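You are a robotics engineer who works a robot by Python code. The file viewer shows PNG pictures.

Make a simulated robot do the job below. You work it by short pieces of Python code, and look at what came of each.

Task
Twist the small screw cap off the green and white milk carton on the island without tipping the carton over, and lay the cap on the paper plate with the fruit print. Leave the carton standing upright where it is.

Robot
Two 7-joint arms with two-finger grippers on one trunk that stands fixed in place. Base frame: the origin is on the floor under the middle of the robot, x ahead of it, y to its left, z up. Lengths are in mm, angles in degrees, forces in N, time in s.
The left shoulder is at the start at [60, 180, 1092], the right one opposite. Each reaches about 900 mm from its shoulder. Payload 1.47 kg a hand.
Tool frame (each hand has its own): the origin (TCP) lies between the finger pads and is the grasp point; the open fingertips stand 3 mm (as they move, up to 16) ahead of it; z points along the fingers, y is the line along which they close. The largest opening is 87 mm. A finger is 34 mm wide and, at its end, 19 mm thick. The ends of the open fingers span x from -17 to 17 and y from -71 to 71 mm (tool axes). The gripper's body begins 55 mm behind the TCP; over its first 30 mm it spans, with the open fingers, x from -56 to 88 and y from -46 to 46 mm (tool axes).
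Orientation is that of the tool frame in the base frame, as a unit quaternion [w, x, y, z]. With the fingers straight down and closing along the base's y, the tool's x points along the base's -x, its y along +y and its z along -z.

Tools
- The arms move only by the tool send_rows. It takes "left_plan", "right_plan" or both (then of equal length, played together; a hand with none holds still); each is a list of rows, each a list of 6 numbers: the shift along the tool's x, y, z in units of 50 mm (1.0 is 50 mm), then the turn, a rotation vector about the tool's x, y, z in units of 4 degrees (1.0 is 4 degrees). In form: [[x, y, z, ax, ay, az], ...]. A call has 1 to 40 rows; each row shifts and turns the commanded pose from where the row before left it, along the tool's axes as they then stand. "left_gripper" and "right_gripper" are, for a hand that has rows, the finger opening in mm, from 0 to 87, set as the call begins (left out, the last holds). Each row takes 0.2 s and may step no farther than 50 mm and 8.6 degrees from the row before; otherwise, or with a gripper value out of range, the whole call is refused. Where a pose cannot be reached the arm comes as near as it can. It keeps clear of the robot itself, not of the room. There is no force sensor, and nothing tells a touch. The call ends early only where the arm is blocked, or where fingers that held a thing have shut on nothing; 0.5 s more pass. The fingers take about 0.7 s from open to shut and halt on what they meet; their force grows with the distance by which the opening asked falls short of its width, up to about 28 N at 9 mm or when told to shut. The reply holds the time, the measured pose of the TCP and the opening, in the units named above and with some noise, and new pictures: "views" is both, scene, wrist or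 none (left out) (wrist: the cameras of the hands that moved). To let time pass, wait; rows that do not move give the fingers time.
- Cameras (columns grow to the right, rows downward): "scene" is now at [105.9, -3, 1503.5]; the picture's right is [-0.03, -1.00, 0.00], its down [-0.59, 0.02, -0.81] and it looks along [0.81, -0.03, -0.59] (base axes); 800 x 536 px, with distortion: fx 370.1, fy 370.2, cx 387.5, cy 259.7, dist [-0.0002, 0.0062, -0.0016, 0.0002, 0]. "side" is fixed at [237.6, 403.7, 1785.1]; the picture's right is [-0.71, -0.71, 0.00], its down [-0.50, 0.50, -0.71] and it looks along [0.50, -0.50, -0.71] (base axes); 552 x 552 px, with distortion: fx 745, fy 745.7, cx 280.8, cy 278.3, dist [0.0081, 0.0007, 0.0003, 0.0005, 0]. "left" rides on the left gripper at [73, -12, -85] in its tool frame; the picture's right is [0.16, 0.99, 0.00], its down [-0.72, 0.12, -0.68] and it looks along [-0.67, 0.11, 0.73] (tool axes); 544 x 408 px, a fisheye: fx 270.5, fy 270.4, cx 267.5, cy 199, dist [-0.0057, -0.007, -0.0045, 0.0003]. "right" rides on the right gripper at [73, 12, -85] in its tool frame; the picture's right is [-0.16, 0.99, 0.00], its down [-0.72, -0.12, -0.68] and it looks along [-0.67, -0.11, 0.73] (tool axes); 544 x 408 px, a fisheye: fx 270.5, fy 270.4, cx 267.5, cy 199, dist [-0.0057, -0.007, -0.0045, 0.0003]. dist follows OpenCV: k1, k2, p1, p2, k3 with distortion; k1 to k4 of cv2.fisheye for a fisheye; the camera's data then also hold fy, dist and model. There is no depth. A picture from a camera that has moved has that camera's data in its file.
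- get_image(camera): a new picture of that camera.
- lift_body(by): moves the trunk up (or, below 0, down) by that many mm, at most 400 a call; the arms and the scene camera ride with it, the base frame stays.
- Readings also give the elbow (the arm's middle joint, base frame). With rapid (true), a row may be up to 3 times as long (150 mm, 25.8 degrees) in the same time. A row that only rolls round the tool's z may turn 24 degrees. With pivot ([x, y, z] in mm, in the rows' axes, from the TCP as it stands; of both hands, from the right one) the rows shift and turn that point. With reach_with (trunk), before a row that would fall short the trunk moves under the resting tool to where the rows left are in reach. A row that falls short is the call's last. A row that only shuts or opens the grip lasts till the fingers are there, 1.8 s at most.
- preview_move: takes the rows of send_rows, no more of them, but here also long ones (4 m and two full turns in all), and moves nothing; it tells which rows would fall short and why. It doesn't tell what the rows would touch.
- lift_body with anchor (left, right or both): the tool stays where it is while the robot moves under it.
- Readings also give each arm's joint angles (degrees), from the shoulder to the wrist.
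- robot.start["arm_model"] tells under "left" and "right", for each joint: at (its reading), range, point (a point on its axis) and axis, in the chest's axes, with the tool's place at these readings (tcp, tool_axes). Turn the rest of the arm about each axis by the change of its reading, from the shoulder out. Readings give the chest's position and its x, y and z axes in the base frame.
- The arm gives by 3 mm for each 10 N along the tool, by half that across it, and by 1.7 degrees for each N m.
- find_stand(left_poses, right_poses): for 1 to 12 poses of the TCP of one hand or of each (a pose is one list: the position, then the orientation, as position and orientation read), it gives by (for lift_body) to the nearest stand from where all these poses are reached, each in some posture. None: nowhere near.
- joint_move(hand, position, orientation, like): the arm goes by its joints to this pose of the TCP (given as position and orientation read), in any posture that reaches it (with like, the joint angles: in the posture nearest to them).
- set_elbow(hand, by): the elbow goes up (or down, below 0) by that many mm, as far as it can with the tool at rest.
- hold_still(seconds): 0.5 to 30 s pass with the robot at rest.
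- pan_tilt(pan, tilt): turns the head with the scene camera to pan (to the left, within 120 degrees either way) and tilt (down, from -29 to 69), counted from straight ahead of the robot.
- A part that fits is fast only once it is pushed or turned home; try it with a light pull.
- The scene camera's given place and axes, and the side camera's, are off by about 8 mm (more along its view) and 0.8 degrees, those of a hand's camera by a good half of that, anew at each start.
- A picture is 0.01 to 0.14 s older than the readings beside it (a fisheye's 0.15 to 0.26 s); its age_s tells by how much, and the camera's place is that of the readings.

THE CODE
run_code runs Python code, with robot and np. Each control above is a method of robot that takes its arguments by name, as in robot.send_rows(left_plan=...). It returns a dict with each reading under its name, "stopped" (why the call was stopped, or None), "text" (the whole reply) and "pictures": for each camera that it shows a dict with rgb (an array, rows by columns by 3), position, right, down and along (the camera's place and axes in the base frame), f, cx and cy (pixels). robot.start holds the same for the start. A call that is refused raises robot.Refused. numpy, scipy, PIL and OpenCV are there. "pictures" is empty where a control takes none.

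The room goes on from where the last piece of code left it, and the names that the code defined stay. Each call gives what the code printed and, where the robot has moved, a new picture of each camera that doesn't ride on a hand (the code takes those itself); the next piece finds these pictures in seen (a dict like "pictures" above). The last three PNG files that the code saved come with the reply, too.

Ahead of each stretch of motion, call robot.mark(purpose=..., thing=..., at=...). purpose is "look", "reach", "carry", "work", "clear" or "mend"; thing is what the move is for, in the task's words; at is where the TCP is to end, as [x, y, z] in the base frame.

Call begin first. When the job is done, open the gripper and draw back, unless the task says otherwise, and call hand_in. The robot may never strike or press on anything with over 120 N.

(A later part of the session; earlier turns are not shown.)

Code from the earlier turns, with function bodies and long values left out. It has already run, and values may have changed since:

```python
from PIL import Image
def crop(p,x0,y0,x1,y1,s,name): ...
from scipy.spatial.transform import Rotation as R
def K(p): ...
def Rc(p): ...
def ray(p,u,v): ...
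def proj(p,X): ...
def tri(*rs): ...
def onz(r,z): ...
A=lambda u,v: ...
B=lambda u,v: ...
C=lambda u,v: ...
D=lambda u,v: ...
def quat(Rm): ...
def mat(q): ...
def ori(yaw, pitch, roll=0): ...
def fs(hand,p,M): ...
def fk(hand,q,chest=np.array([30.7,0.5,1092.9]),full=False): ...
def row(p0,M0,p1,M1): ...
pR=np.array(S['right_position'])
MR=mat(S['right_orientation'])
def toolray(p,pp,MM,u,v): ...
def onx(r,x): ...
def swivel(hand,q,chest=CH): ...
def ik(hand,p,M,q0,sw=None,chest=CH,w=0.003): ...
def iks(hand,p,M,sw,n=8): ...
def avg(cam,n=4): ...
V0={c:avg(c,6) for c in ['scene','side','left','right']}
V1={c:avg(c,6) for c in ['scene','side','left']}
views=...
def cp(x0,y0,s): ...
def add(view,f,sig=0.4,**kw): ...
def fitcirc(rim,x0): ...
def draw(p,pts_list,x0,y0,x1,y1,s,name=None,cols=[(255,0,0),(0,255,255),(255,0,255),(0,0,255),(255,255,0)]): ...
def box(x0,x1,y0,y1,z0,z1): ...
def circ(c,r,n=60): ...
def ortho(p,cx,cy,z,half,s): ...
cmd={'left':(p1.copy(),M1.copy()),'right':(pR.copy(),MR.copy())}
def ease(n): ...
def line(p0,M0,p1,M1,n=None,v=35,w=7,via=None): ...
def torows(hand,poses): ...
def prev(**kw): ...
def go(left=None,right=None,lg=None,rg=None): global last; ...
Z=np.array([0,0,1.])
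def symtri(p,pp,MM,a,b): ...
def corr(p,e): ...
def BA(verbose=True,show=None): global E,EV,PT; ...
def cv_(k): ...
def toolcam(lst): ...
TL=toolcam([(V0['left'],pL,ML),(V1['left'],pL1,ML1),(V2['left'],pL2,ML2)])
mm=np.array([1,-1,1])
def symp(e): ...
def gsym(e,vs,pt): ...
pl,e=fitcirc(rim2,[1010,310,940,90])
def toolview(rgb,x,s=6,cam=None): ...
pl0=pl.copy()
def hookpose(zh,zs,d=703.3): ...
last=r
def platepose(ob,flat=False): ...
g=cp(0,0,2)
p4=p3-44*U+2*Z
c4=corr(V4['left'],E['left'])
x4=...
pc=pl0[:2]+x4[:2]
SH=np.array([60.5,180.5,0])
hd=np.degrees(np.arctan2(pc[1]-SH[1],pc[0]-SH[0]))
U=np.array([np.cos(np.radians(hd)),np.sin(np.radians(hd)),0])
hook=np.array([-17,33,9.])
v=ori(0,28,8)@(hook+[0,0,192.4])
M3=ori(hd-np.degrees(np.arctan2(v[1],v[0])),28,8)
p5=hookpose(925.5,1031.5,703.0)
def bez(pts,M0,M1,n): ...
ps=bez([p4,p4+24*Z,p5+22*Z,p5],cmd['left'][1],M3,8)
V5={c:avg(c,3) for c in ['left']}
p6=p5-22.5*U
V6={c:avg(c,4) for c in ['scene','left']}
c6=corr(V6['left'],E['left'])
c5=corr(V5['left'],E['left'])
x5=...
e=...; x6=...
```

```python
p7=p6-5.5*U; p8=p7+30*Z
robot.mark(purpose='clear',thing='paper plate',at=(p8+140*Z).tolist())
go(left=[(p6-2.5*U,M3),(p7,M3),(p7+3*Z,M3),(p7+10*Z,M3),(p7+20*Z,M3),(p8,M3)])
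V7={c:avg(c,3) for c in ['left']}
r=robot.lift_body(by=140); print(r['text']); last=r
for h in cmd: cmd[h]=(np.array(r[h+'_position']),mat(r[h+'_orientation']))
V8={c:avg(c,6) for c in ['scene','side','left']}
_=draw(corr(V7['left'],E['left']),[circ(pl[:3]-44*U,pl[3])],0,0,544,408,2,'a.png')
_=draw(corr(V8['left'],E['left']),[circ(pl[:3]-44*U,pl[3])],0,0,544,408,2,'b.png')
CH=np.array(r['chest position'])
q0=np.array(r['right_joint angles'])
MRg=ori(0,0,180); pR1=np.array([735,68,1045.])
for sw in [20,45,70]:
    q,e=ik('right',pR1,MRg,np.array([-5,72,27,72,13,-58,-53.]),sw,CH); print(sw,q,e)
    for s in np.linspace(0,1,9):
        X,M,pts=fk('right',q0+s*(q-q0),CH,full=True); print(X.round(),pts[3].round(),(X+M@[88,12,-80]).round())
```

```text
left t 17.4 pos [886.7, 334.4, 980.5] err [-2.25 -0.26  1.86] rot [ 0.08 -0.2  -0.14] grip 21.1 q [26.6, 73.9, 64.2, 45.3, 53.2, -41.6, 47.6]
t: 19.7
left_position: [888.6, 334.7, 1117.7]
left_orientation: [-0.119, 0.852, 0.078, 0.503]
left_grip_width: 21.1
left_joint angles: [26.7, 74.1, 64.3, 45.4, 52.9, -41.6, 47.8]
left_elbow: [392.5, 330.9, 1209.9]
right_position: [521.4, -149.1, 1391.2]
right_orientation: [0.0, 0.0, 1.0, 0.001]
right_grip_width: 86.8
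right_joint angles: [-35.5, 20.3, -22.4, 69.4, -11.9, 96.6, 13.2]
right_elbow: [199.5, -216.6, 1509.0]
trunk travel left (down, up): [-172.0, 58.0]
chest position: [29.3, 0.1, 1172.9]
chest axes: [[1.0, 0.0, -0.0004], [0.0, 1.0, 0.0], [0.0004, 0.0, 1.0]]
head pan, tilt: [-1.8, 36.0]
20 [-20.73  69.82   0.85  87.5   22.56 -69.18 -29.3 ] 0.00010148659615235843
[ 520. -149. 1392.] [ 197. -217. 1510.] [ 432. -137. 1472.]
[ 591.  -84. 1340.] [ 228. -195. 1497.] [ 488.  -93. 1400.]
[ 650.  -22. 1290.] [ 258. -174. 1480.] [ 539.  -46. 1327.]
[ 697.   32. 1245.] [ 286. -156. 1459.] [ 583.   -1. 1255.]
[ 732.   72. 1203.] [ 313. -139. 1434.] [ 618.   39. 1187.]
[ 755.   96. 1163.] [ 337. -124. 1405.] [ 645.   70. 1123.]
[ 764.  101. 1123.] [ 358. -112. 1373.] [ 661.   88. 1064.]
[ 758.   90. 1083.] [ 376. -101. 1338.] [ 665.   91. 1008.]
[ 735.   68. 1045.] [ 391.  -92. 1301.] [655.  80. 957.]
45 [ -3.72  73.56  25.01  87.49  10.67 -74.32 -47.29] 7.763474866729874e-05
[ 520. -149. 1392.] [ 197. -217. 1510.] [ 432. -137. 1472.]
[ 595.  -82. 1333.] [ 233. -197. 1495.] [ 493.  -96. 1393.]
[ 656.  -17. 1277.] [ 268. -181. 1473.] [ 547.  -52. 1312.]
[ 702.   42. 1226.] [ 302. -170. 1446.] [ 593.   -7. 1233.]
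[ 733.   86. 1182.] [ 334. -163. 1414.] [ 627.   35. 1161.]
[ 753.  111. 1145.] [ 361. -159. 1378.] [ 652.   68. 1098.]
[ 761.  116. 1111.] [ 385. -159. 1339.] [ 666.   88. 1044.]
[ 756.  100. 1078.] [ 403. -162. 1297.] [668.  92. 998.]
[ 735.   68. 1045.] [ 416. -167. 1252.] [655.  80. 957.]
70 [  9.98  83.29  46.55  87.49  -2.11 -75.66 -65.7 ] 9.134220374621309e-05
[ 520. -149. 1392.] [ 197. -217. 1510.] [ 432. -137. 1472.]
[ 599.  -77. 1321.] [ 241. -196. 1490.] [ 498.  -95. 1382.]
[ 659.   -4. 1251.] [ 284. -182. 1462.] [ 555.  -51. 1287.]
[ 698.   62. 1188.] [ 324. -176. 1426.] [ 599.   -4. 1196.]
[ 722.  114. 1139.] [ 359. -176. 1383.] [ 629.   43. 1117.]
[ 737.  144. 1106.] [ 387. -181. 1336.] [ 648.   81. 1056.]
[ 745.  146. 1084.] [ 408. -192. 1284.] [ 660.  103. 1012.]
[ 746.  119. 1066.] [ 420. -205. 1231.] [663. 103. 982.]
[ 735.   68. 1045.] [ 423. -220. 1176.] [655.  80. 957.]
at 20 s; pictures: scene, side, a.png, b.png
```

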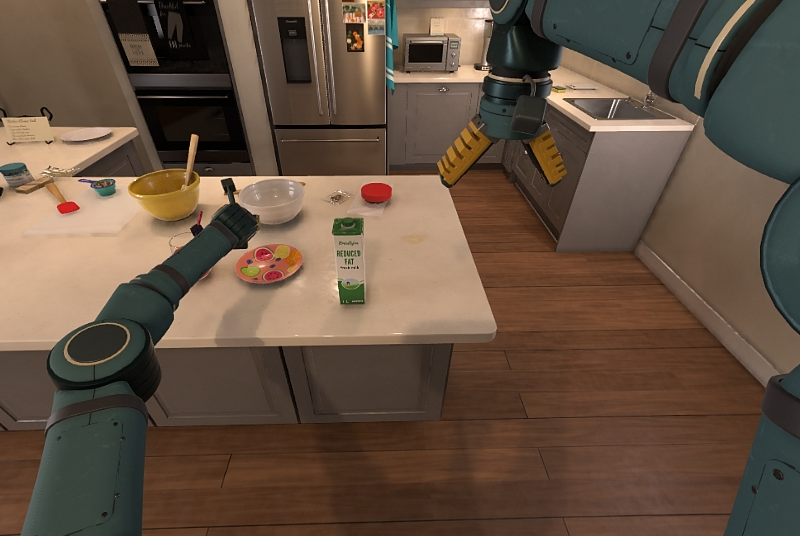

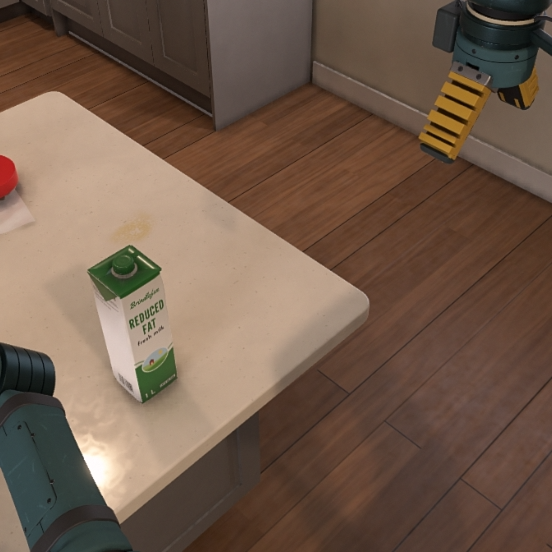

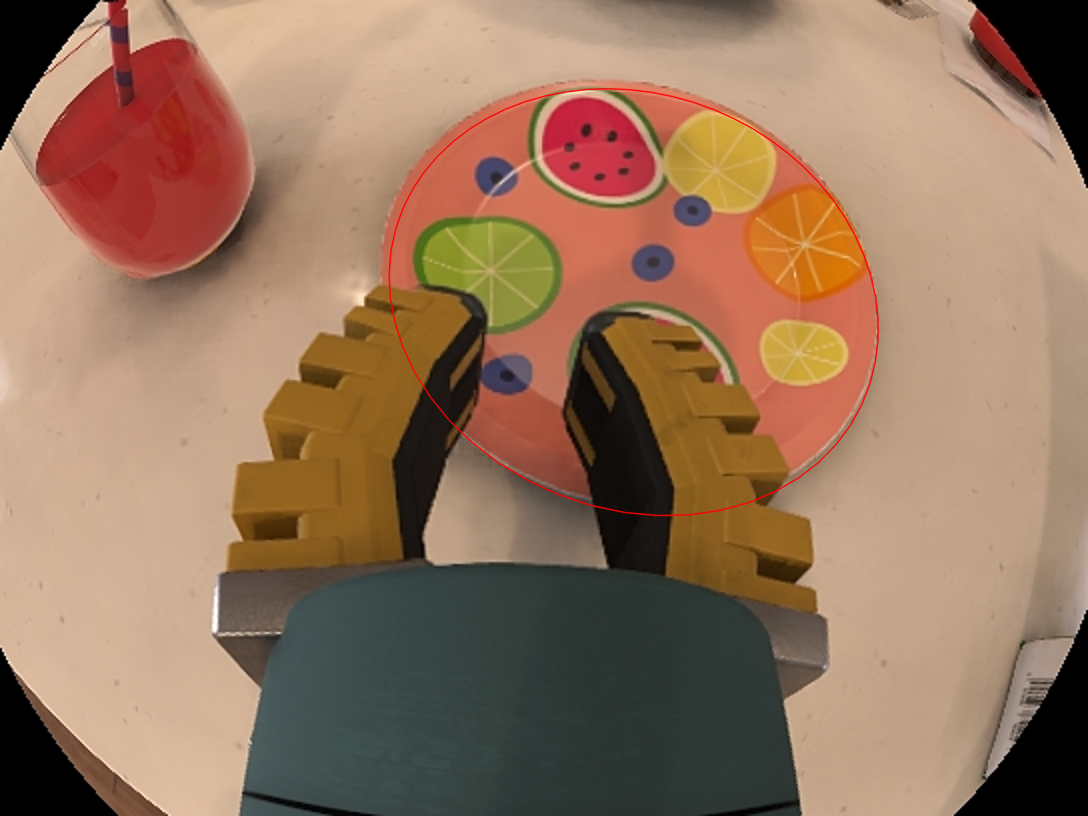

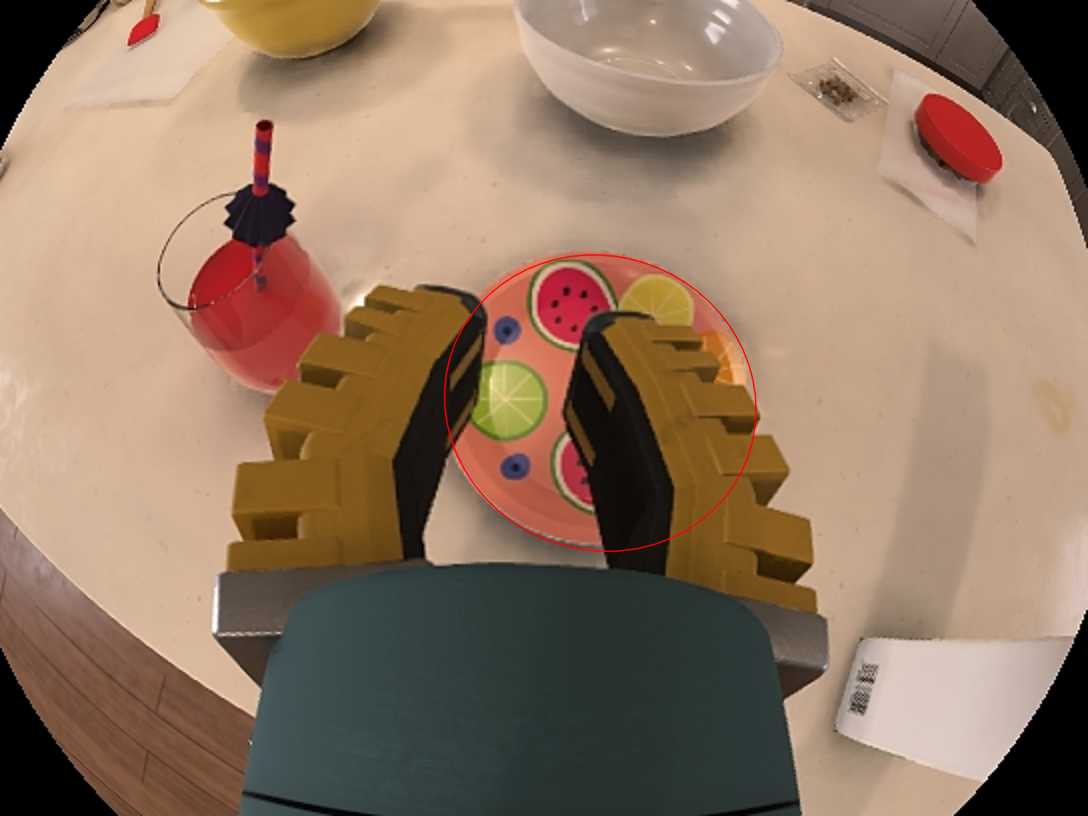

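```python
c7=corr(V7['left'],E['left']); c8=corr(V8['left'],E['left'])
o7=dict(b0=(653,262.5),b1=(692.5,210),b2=(496,177.5),b3=(507,376),lime=(490.5,271),org=(804.5,244.5),s1=(586,130),s2=(612,136),s7=(599.5,177)); o8=dict(b2=(507,331),b3=(514.5,467),lime=(506,399),s1=(566.5,291.5),s2=(580,294.5))
x7,e=platepose([(c7,n,np.array(g(*uv))) for n,uv in o7.items()]+[(c8,n,np.array(g(*uv))) for n,uv in o8.items()],True); print(x7,e)
pR1=np.array([712,55,1045.])
q,e=ik('right',pR1,MRg,np.array([-5,72,27,72,13,-58,-53.]),50,CH); print(q,e)
for s in np.linspace(0,1,9):
    X,M=fk('right',q0+s*(q-q0),CH); print(X.round(),max((X+M@[x,y,3])[0] for x in (-17,17) for y in (-75,75)).round())
robot.mark(purpose='reach',thing='milk carton',at=[819,70,1040])
r=robot.joint_move(hand='right',position=pR1.tolist(),orientation=[float(x) for x in quat(MRg)],like=q.tolist()); print(r['text']); last=r
cmd['right']=(pR1.copy(),MRg.copy())
V9={c:avg(c,6) for c in ['scene','side','right']}; pR9=np.array(r['right_position']);MR9=mat(r['right_orientation'])
crop(V9['right'],0,0,544,408,2,'a.png')
```

```text
[-41.81  -2.59   0.01  -0.    -0.02   1.01] 1.3365901582423398
[  1.16  72.9   29.69  94.11   7.5  -78.68 -50.04] 9.566507421833737e-05
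[ 520. -149. 1392.] 537.0
[ 595.  -84. 1328.] 628.0
[ 654.  -20. 1266.] 699.0
[ 697.   37. 1211.] 748.0
[ 725.   80. 1165.] 778.0
[ 740.  105. 1128.] 789.0
[ 744.  107. 1097.] 783.0
[ 735.   89. 1070.] 759.0
[ 712.   55. 1045.] 715.0
t: 24.6
left_position: [887.0, 334.3, 1118.8]
left_orientation: [-0.119, 0.852, 0.078, 0.503]
left_grip_width: 21.1
left_joint angles: [26.7, 74.0, 64.3, 45.4, 53.0, -41.6, 47.7]
left_elbow: [391.0, 329.7, 1207.8]
right_position: [712.3, 55.6, 1043.0]
right_orientation: [0.708, -0.002, 0.706, 0.001]
right_grip_width: 86.8
right_joint angles: [-0.5, 72.0, 27.3, 94.3, 8.6, -78.6, -48.0]
right_elbow: [416.5, -187.6, 1253.0]
trunk travel left (down, up): [-172.0, 58.0]
chest position: [28.9, 0.1, 1172.9]
chest axes: [[1.0, 0.0, 0.0], [0.0, 1.0, -0.0001], [0.0, 0.0001, 1.0]]
head pan, tilt: [-1.8, 36.0]
at 25 s; pictures: scene, side, a.png
```

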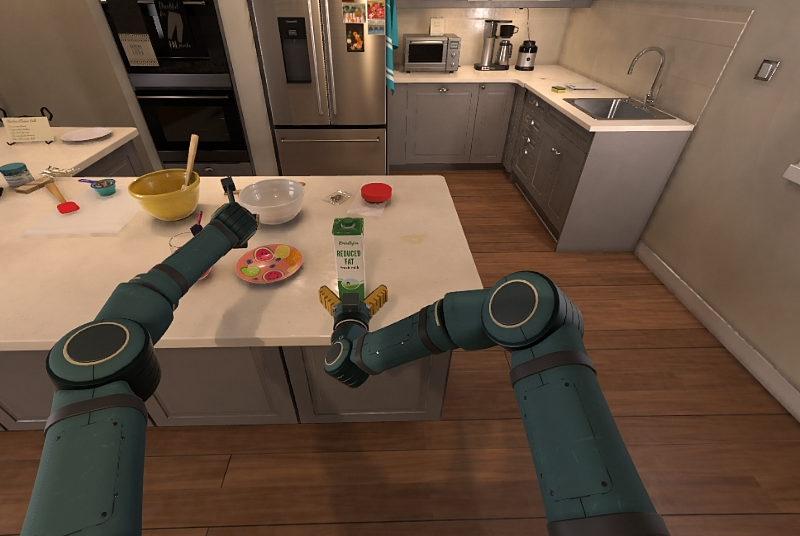

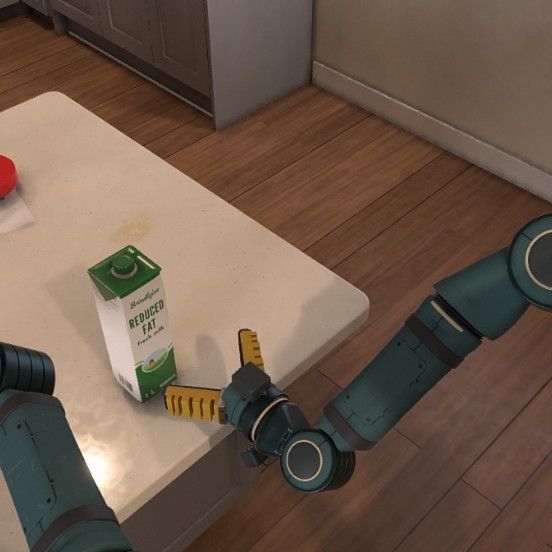

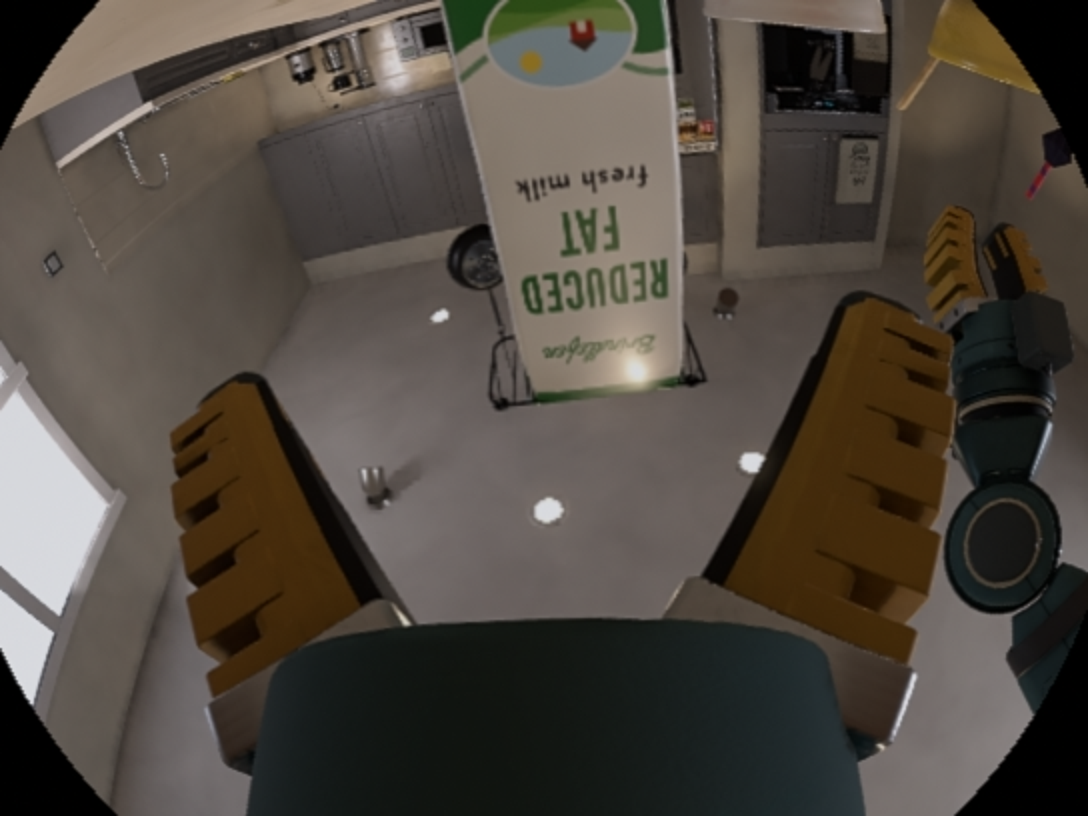

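```python
views['r9']=('right',V9['right']); views['l8']=('left',V8['left'])
add('r9',g,0.6,barn=(582,33),sun=(531.5,62.5),gFL=(680,376),gFR=(535,394),hL=(663,49))
add('l8',g,0.7,bFL=(835,732),paper=(975,242))
add('l8',g,1.2,stain=(1053,405))
TR=toolcam([(V0['right'],pR,MR),(V9['right'],pR9,MR9)]); print(TR['position']); TR['position']=np.array([73.2,12,-85.])
# same finger points, open, in both hand cameras (minus y, plus y)
symL=[((159,340),(876,424)),((209,626),(830,662)),((232,690),(812,711)),((395,546),(672,564))]
symR=[((169,433),(951,334)),((206,710),(916,675)),((226,763),(891,743)),((361,603),(701,577))]
def sp(c,l):
    out=[]
    for a,b in l:
        r1=ray(c,*g(*a)); o,d=ray(c,*g(*b)); out.append([r1,(o*mm,d*mm)])
    return out
def gboth(e,vs,pt):
    out=[]
    for a,b in zip(sp(corr(TL,e['left']),symL),sp(corr(TR,e['right']),symR)):
        X=tri(*a,*b)[0]
        for o,d in a+b: out+=list(np.cross(X-o,d)/.35)
    return out
extra=[gsym,gboth]
BA(show=['b0','bFL','bFR','gFL','gFR','hL','cap','tBL','tFR','barn','sun'])
Image.fromarray(np.vstack([toolview(V1['left']['rgb'],14),toolview(V9['right']['rgb'],14,cam=corr(TR,E['right']))])).save('a.png')
for uv in [(443,5),(485,200),(505,285),(669,5),(683,200),(685,285)]: print(onx(ray(cv_('r9'),*g(*uv)),809),onx(ray(cv_('r9'),*g(*uv)),812))
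```

```text
[ 73.77  12.52 -84.26]
scene [-0.06  3.29 -0.06 -0.53 -0.18 -0.37  0.01  0.34 -0.26] [2.02 2.09 4.19 0.21 0.18 0.16 0.32 0.96 0.98]
side [ 2.13  8.39 -2.49  0.15  0.22  0.26 -0.03 -0.05  0.09] [2.23 2.48 4.56 0.18 0.17 0.18 0.34 0.99 0.99]
left [ 2.58  0.01 -2.58  0.4  -0.08  0.22  0.05  0.44  0.19] [0.24 0.96 1.06 0.19 0.18 0.09 0.24 0.81 0.84]
right [-1.69 -1.23  8.92  0.18 -0.25  0.43 -0.23  0.65  0.37] [0.37 1.02 1.01 0.22 0.21 0.13 0.35 0.92 0.88]
sc0 [-0.    0.03 -0.   -0.02 -0.01 -0.01]
sd0 [ 0.02  0.06 -0.01  0.01  0.01  0.01]
l0 [ 0.12 -0.   -0.07 -0.02  0.09 -0.02]
r0 [ 0.05 -0.01 -0.07 -0.    0.02  0.01]
l1 [-0.19 -0.38  0.08  0.08 -0.09 -0.03]
l2 [ 0.17  0.48 -0.19 -0.07  0.06  0.09]
r9 [-0.22 -0.07  0.08  0.03 -0.04  0.01]
l8 [-0.05 -0.12  0.15  0.04 -0.03 -0.  ]
b0 [1016.8  316.1  915.9] [1.5 0.7 1.2]
bFL [808.2 102.1 914.9] [1.  0.6 0.9]
bFR [807.5  38.6 915. ] [1.1 0.7 1. ]
gFL [ 806.9  101.4 1129. ] [1.  0.6 0.7]
gFR [ 807.9   39.8 1128.8] [1.  0.7 0.7]
hL [807.  102.  995.1] [1.  0.6 0.7]
cap [ 839.1   70.  1149.2] [1.3 0.8 1.1]
tBL [ 871.   103.6 1135.1] [1.4 0.8 1. ]
tFR [ 806.5   37.1 1135. ] [1.3 1.  1. ]
barn [805.3  77.2 987.9] [1.  0.6 0.7]
sun [805.6  60.9 995.2] [1.1 0.6 0.7]
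rms 0.5710828576440857 [('sd0', 'paper', array([ 0.6, -2.4])), ('l1', 'hL', array([ 2.2, -0.5])), ('r9', 'gFL', array([-2. ,  0.5]))]
[809.    38.41 971.13] [812.    37.95 971.07]
[ 809.     37.4  1039.67] [ 812.     36.92 1040.79]
[ 809.     37.41 1074.48] [ 812.     36.94 1076.21]
[809.   105.32 981.04] [812.   106.01 981.15]
[ 809.    104.92 1049.47] [ 812.    105.61 1050.76]
[ 809.    104.89 1084.76] [ 812.    105.58 1086.66]
at 25 s; pictures: a.png
```

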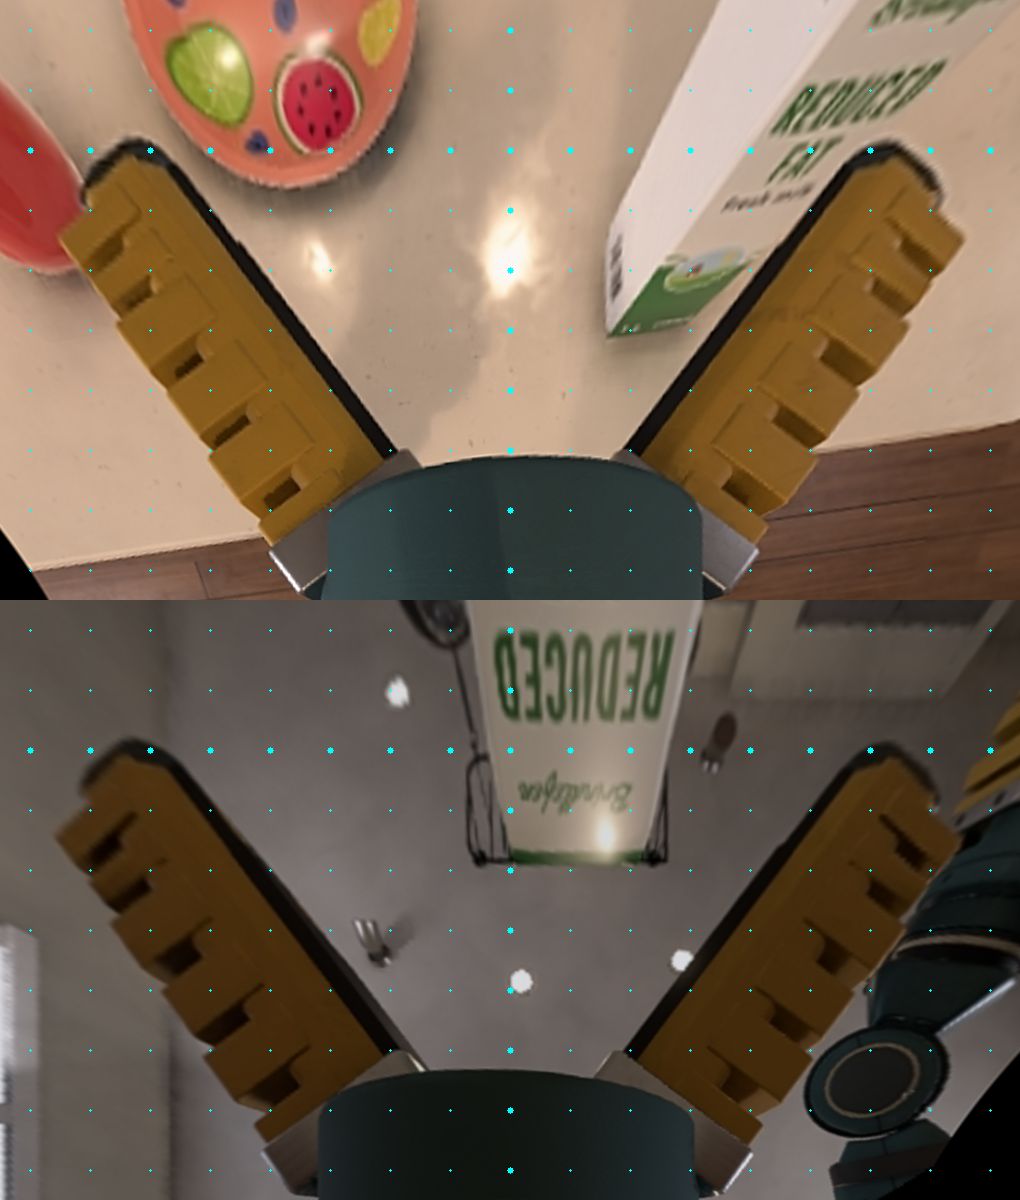

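```python
CAP=np.array([839.2,70.1,0]); PIT=30; H0,H1=-57,41
def hv(h): return np.array([np.cos(np.radians(h)),np.sin(np.radians(h)),0])
ph=CAP-14*hv(H0)+1183*Z; Mh=ori(H0,PIT)
pl_,Ml_=np.array(last['left_position']),mat(last['left_orientation']); cmd['left']=((pl_+cmd['left'][0])/2,Ml_)
n=14
psL=bez([cmd['left'][0],[850,260,1190],[815,140,1205],ph],cmd['left'][1],Mh,n)
pRg=np.array([817,70.6,1041.])
psR=bez([pR1,[750,70.6,1041],[780,70.6,1041],pRg],MRg,MRg,n)
print(np.abs(np.linalg.norm(np.array(torows('left',psL)).reshape(-1,2,3),axis=2)).max(0))
t=prev(left=psL,right=psR); print(t)
if t.startswith('every'):
    robot.mark(purpose='reach',thing='screw cap (left hand) and milk carton (right hand)',at=[839,70,1158])
    go(left=psL,right=psR,lg=46)
    V10={c:avg(c,6) for c in ['scene','side','left','right']}; r10=last
    crop(V10['left'],0,0,544,408,2,'a.png'); crop(V10['right'],0,0,544,408,2,'b.png')
```

```text
[0.54 1.5 ]
every row is in reach
left t 28.0 pos [832.3, 81.7, 1184.1] err [ 0.72 -0.14  1.1 ] rot [0.1  0.12 0.35] grip 47.2 q [16.8, 81.0, 93.5, 34.2, 114.9, -61.3, -48.7]
right t 28.0 pos [815.8, 70.7, 1042.4] err [-1.2  0.1  1.4] rot [-0.08 -0.16  0.08] grip 86.8 q [-4.3, 81.5, 26.7, 65.0, 8.6, -59.8, -51.1]
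at 28 s; pictures: scene, side, a.png, b.png
```

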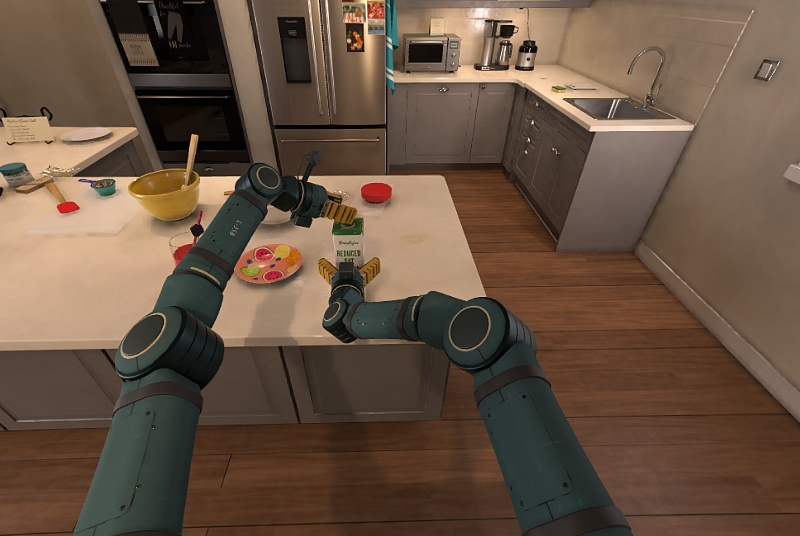

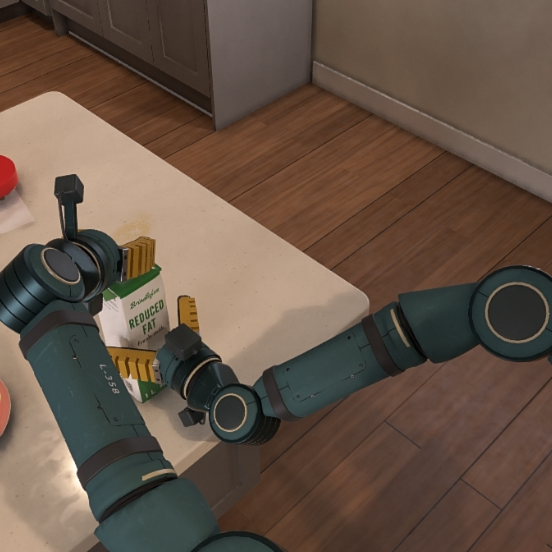

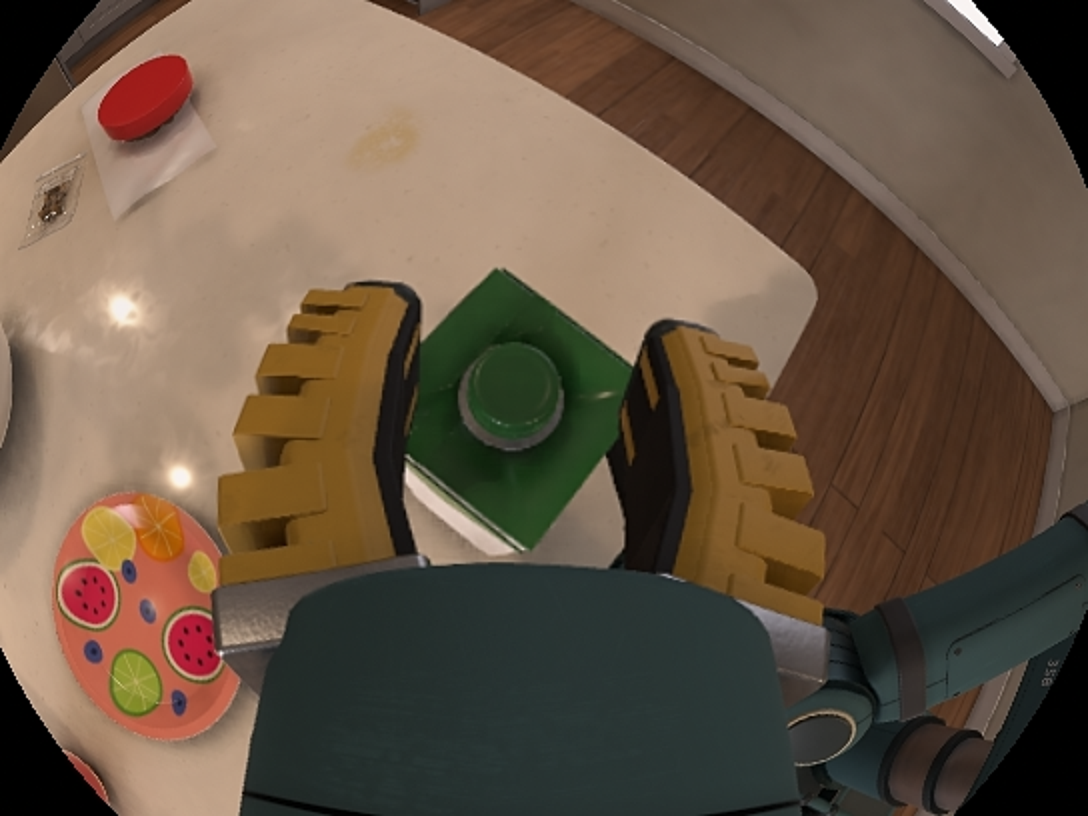

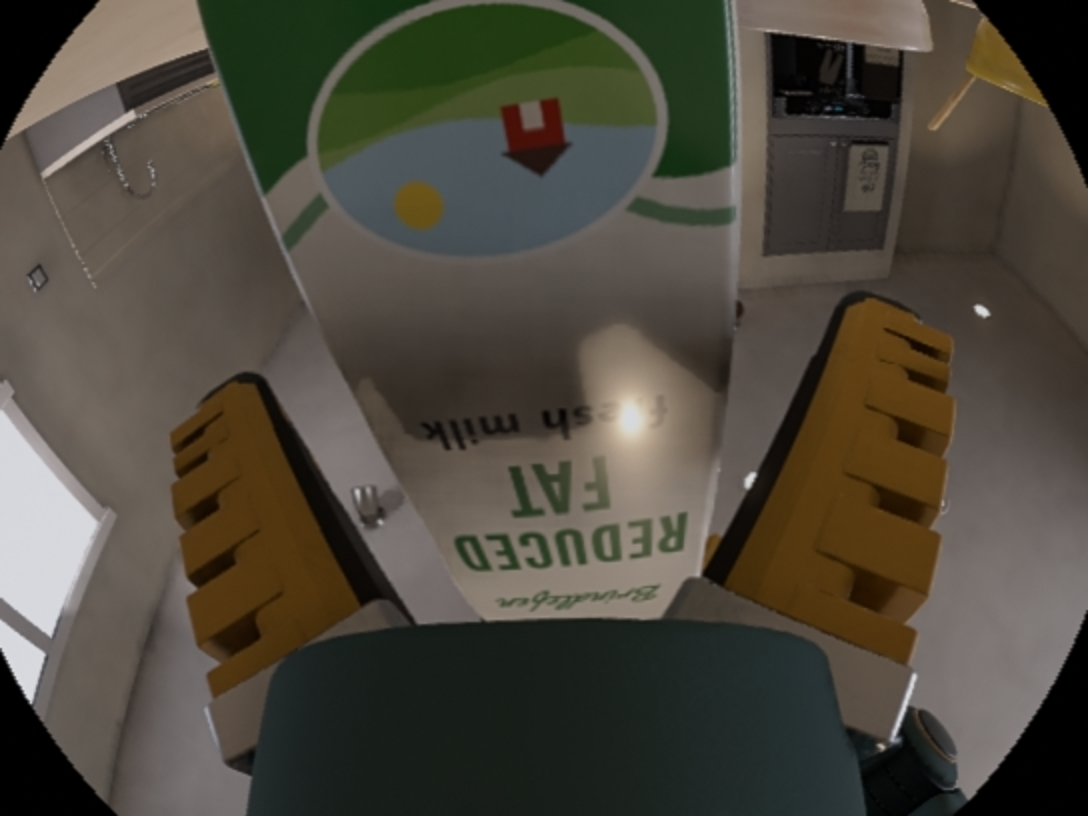

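```python
views['r10']=('right',V10['right']); views['l10']=('left',V10['left'])
add('r10',g,0.7,sun=(419.5,205.5)); add('r10',g,1.5,barn=(535,131),hL=(732,165))
add('l10',g,0.6,cap=(513,381.5),tBR=(501,268),stain=(388,143),paper=(216,147))
BA(show=['bFL','bFR','gFL','gFR','hL','cap','tBL','tBR','tFR','sun'])
pr,Mr=np.array(r10['right_position']),mat(r10['right_orientation'])
cr=corr(TR,E['right'])
for uv in [(262,200),(350,385),(420,515),(740,150),(731,380),(712,530)]: print(onz(ray(cr,*g(*uv)),808.5-816.4))
c=cv_('l10'); cc=PT['cap']
_=draw(c,[circ(cc,11.5),circ([cc[0],cc[1],1137],13),circ([cc[0],cc[1],1135.5],16),box(cc[0]-32,cc[0]+32,cc[1]-32,cc[1]+32,1135,1135)],185,120,335,290,6,'a.png')
_=draw(cv_('l1'),[circ(cc,11.5),circ([cc[0],cc[1],1137],13),circ([cc[0],cc[1],1135.5],16),box(cc[0]-32,cc[0]+32,cc[1]-32,cc[1]+32,1135,1135)],355,85,445,155,12,'b.png')
Image.fromarray(toolview(V10['left']['rgb'],14)).save('c.png')
```

```text
scene [-0.26  3.14 -0.42 -0.56 -0.16 -0.34 -0.06  0.33 -0.26] [1.86 2.02 4.11 0.21 0.18 0.15 0.32 0.95 0.98]
side [ 1.02  8.1  -3.55  0.13  0.29  0.28 -0.   -0.08  0.09] [2.07 2.27 4.43 0.17 0.16 0.18 0.34 0.99 0.99]
left [ 2.67  0.05 -2.07  0.42 -0.09  0.21 -0.08  0.6   0.03] [0.23 0.72 0.91 0.19 0.18 0.09 0.22 0.82 0.82]
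right [-1.77 -1.11  9.27  0.21 -0.25  0.43 -0.31  0.61  0.4 ] [0.35 0.77 0.83 0.21 0.2  0.12 0.34 0.91 0.87]
sc0 [-0.    0.03 -0.   -0.02 -0.01 -0.01]
sd0 [ 0.01  0.06 -0.01  0.01  0.01  0.01]
l0 [ 0.18 -0.05 -0.05  0.01  0.13 -0.02]
r0 [ 0.05  0.   -0.08 -0.01  0.02  0.01]
l1 [-0.21 -0.5   0.1   0.07 -0.06 -0.02]
l2 [ 0.14  0.47 -0.25 -0.06  0.06  0.1 ]
r9 [-0.16 -0.11 -0.02  0.04 -0.04  0.03]
l8 [-0.04 -0.1   0.15  0.04 -0.02  0.01]
r10 [-0.26  0.01  0.16 -0.   -0.01 -0.02]
l10 [-0.    0.16 -0.03 -0.01 -0.07 -0.05]
bFL [808.1 102.1 914.7] [0.8 0.5 0.8]
bFR [807.3  38.6 914.9] [0.9 0.6 0.9]
gFL [ 806.9  101.3 1128.8] [0.8 0.5 0.6]
gFR [ 807.9   39.8 1128.7] [0.8 0.6 0.6]
hL [806.7 102.2 995.3] [0.8 0.5 0.6]
cap [ 839.6   69.9 1148.7] [0.8 0.6 0.9]
tBL [ 871.4  103.5 1134.8] [1.1 0.7 0.8]
tBR [ 869.4   37.4 1136.6] [0.9 0.7 1.1]
tFR [ 806.8   36.9 1134.7] [0.9 0.8 0.9]
sun [805.6  60.8 995. ] [0.8 0.5 0.5]
rms 0.5760577331986887 [('sd0', 'paper', array([ 0.4, -2.5])), ('l1', 'hL', array([ 2.3, -0.2])), ('r9', 'hL', array([ 2.2, -0.3]))]
[ 50.43 -34.22  -7.9 ]
[ 13.63 -33.5   -7.9 ]
[-26.33 -33.38  -7.9 ]
[45.29 33.4  -7.9 ]
[ 3.56 33.62 -7.9 ]
[-45.27  33.8   -7.9 ]
at 28 s; pictures: a.png, b.png, c.png
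```

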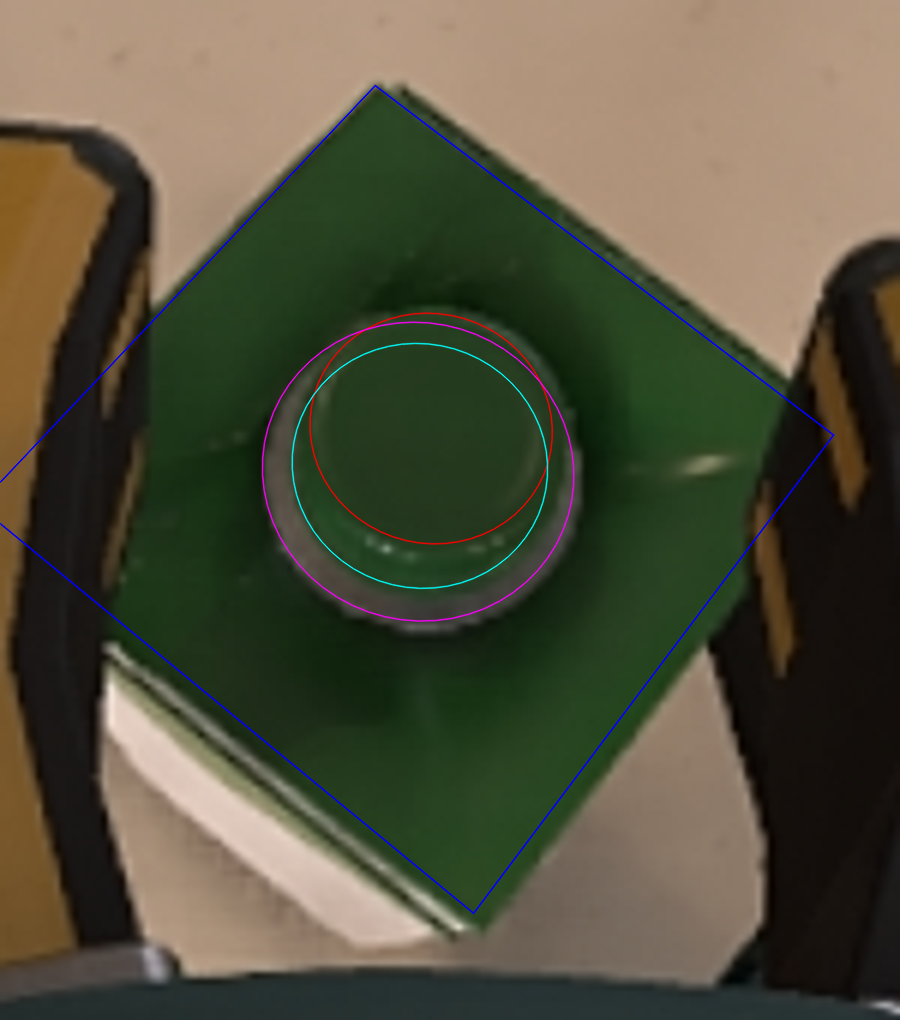

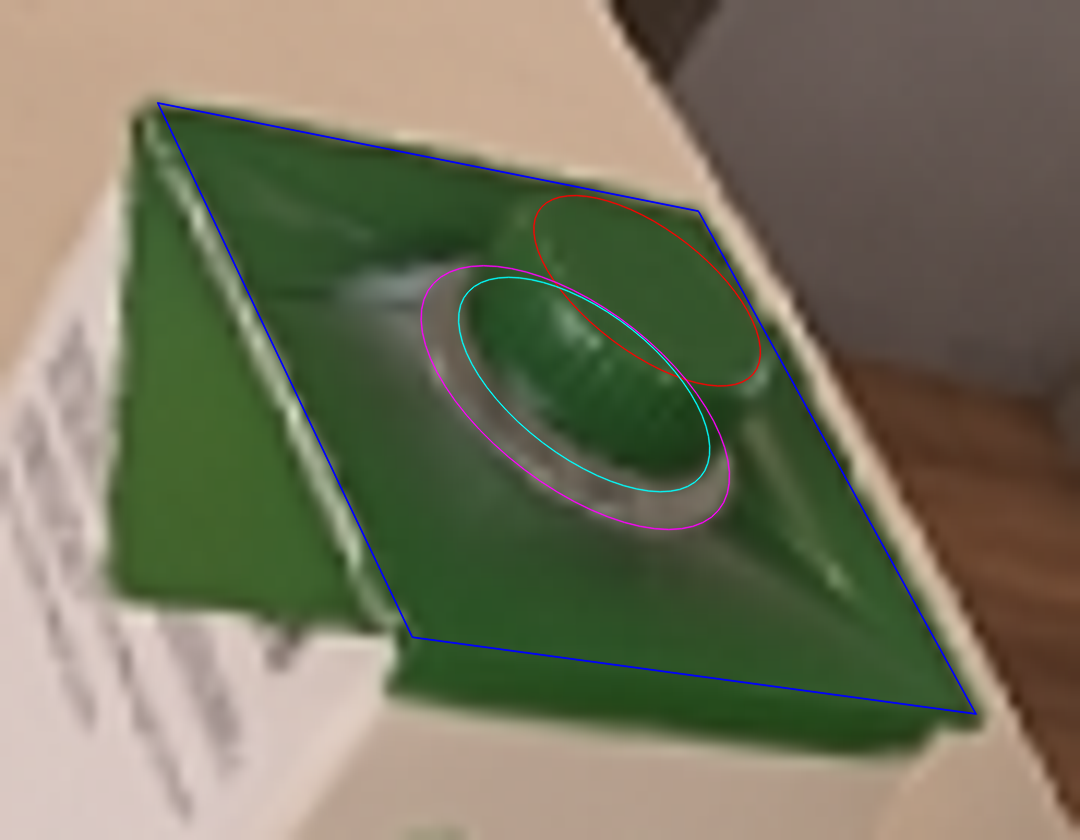

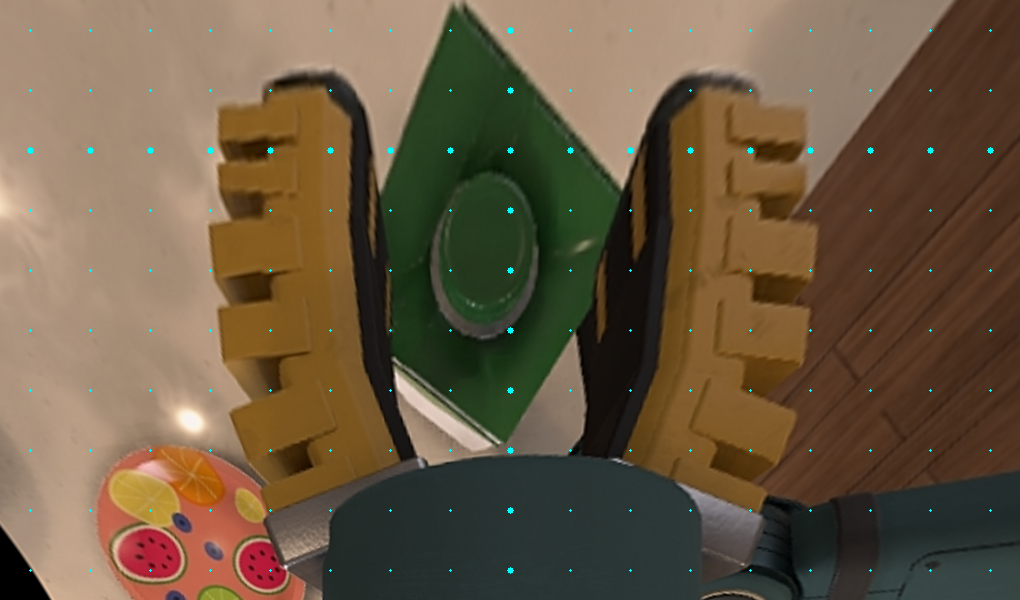

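```python
CAP=np.array([839.0,69.9,0]); PIT=22; H0,H1=-59,43; OFF=3.5; ZG=1156.3
def cappose(h,z=None): return (CAP+OFF*hv(h)+(ZG if z is None else z)*Z,ori(h,PIT))
pg,Mg=cappose(H0)
n=6
psL=line(*cmd['left'],pg,Mg,n=n,via=pg+[0,0,16]); psR=[(pRg+[1,0,0],MRg)]*n
sw=[cappose(H0+s*(H1-H0)) for s in ease(16)]
t=prev(left=psL+sw+sw[::-1][1:]+[(pg,Mg)],right=[psR[0]]*38); print(t)
if t.startswith('every'):
    robot.mark(purpose='reach',thing='screw cap (left hand) and milk carton (right hand)',at=pg.tolist())
    go(left=psL,right=psR,rg=60)
    V11={c:avg(c,4) for c in ['scene','side','left','right']}; r11=last
    cc=np.array([CAP[0],CAP[1],1148.5]); OV=[circ(cc,11.5),circ([cc[0],cc[1],1138],12.5),circ([cc[0],cc[1],1135.5],16.3),box(cc[0]-32,cc[0]+32,cc[1]-32,cc[1]+32,1135,1135)]
    _=draw(corr(V11['left'],E['left']),OV,110,70,430,310,3,'a.png'); crop(V11['right'],0,0,544,408,2,'b.png')
    Image.fromarray(np.hstack([draw(V11['scene'],[],300,190,400,300,6),draw(V11['side'],[],60,210,220,430,3)])).save('c.png')
```

```text
every row is in reach
left t 29.4 pos [842.7, 66.6, 1156.5] err [ 1.9 -0.3  0.2] rot [-0.25  0.18  0.61] grip 47.2 q [17.4, 86.6, 98.3, 33.3, 118.4, -56.8, -57.2]
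right t 29.4 pos [818.6, 70.5, 1041.2] err [ 0.6 -0.1  0.2] rot [-0.08 -0.16  0.08] grip 62.8 q [-4.4, 81.6, 26.6, 64.6, 8.7, -59.5, -51.2]
at 29 s; pictures: scene, side, a.png, b.png, c.png
```

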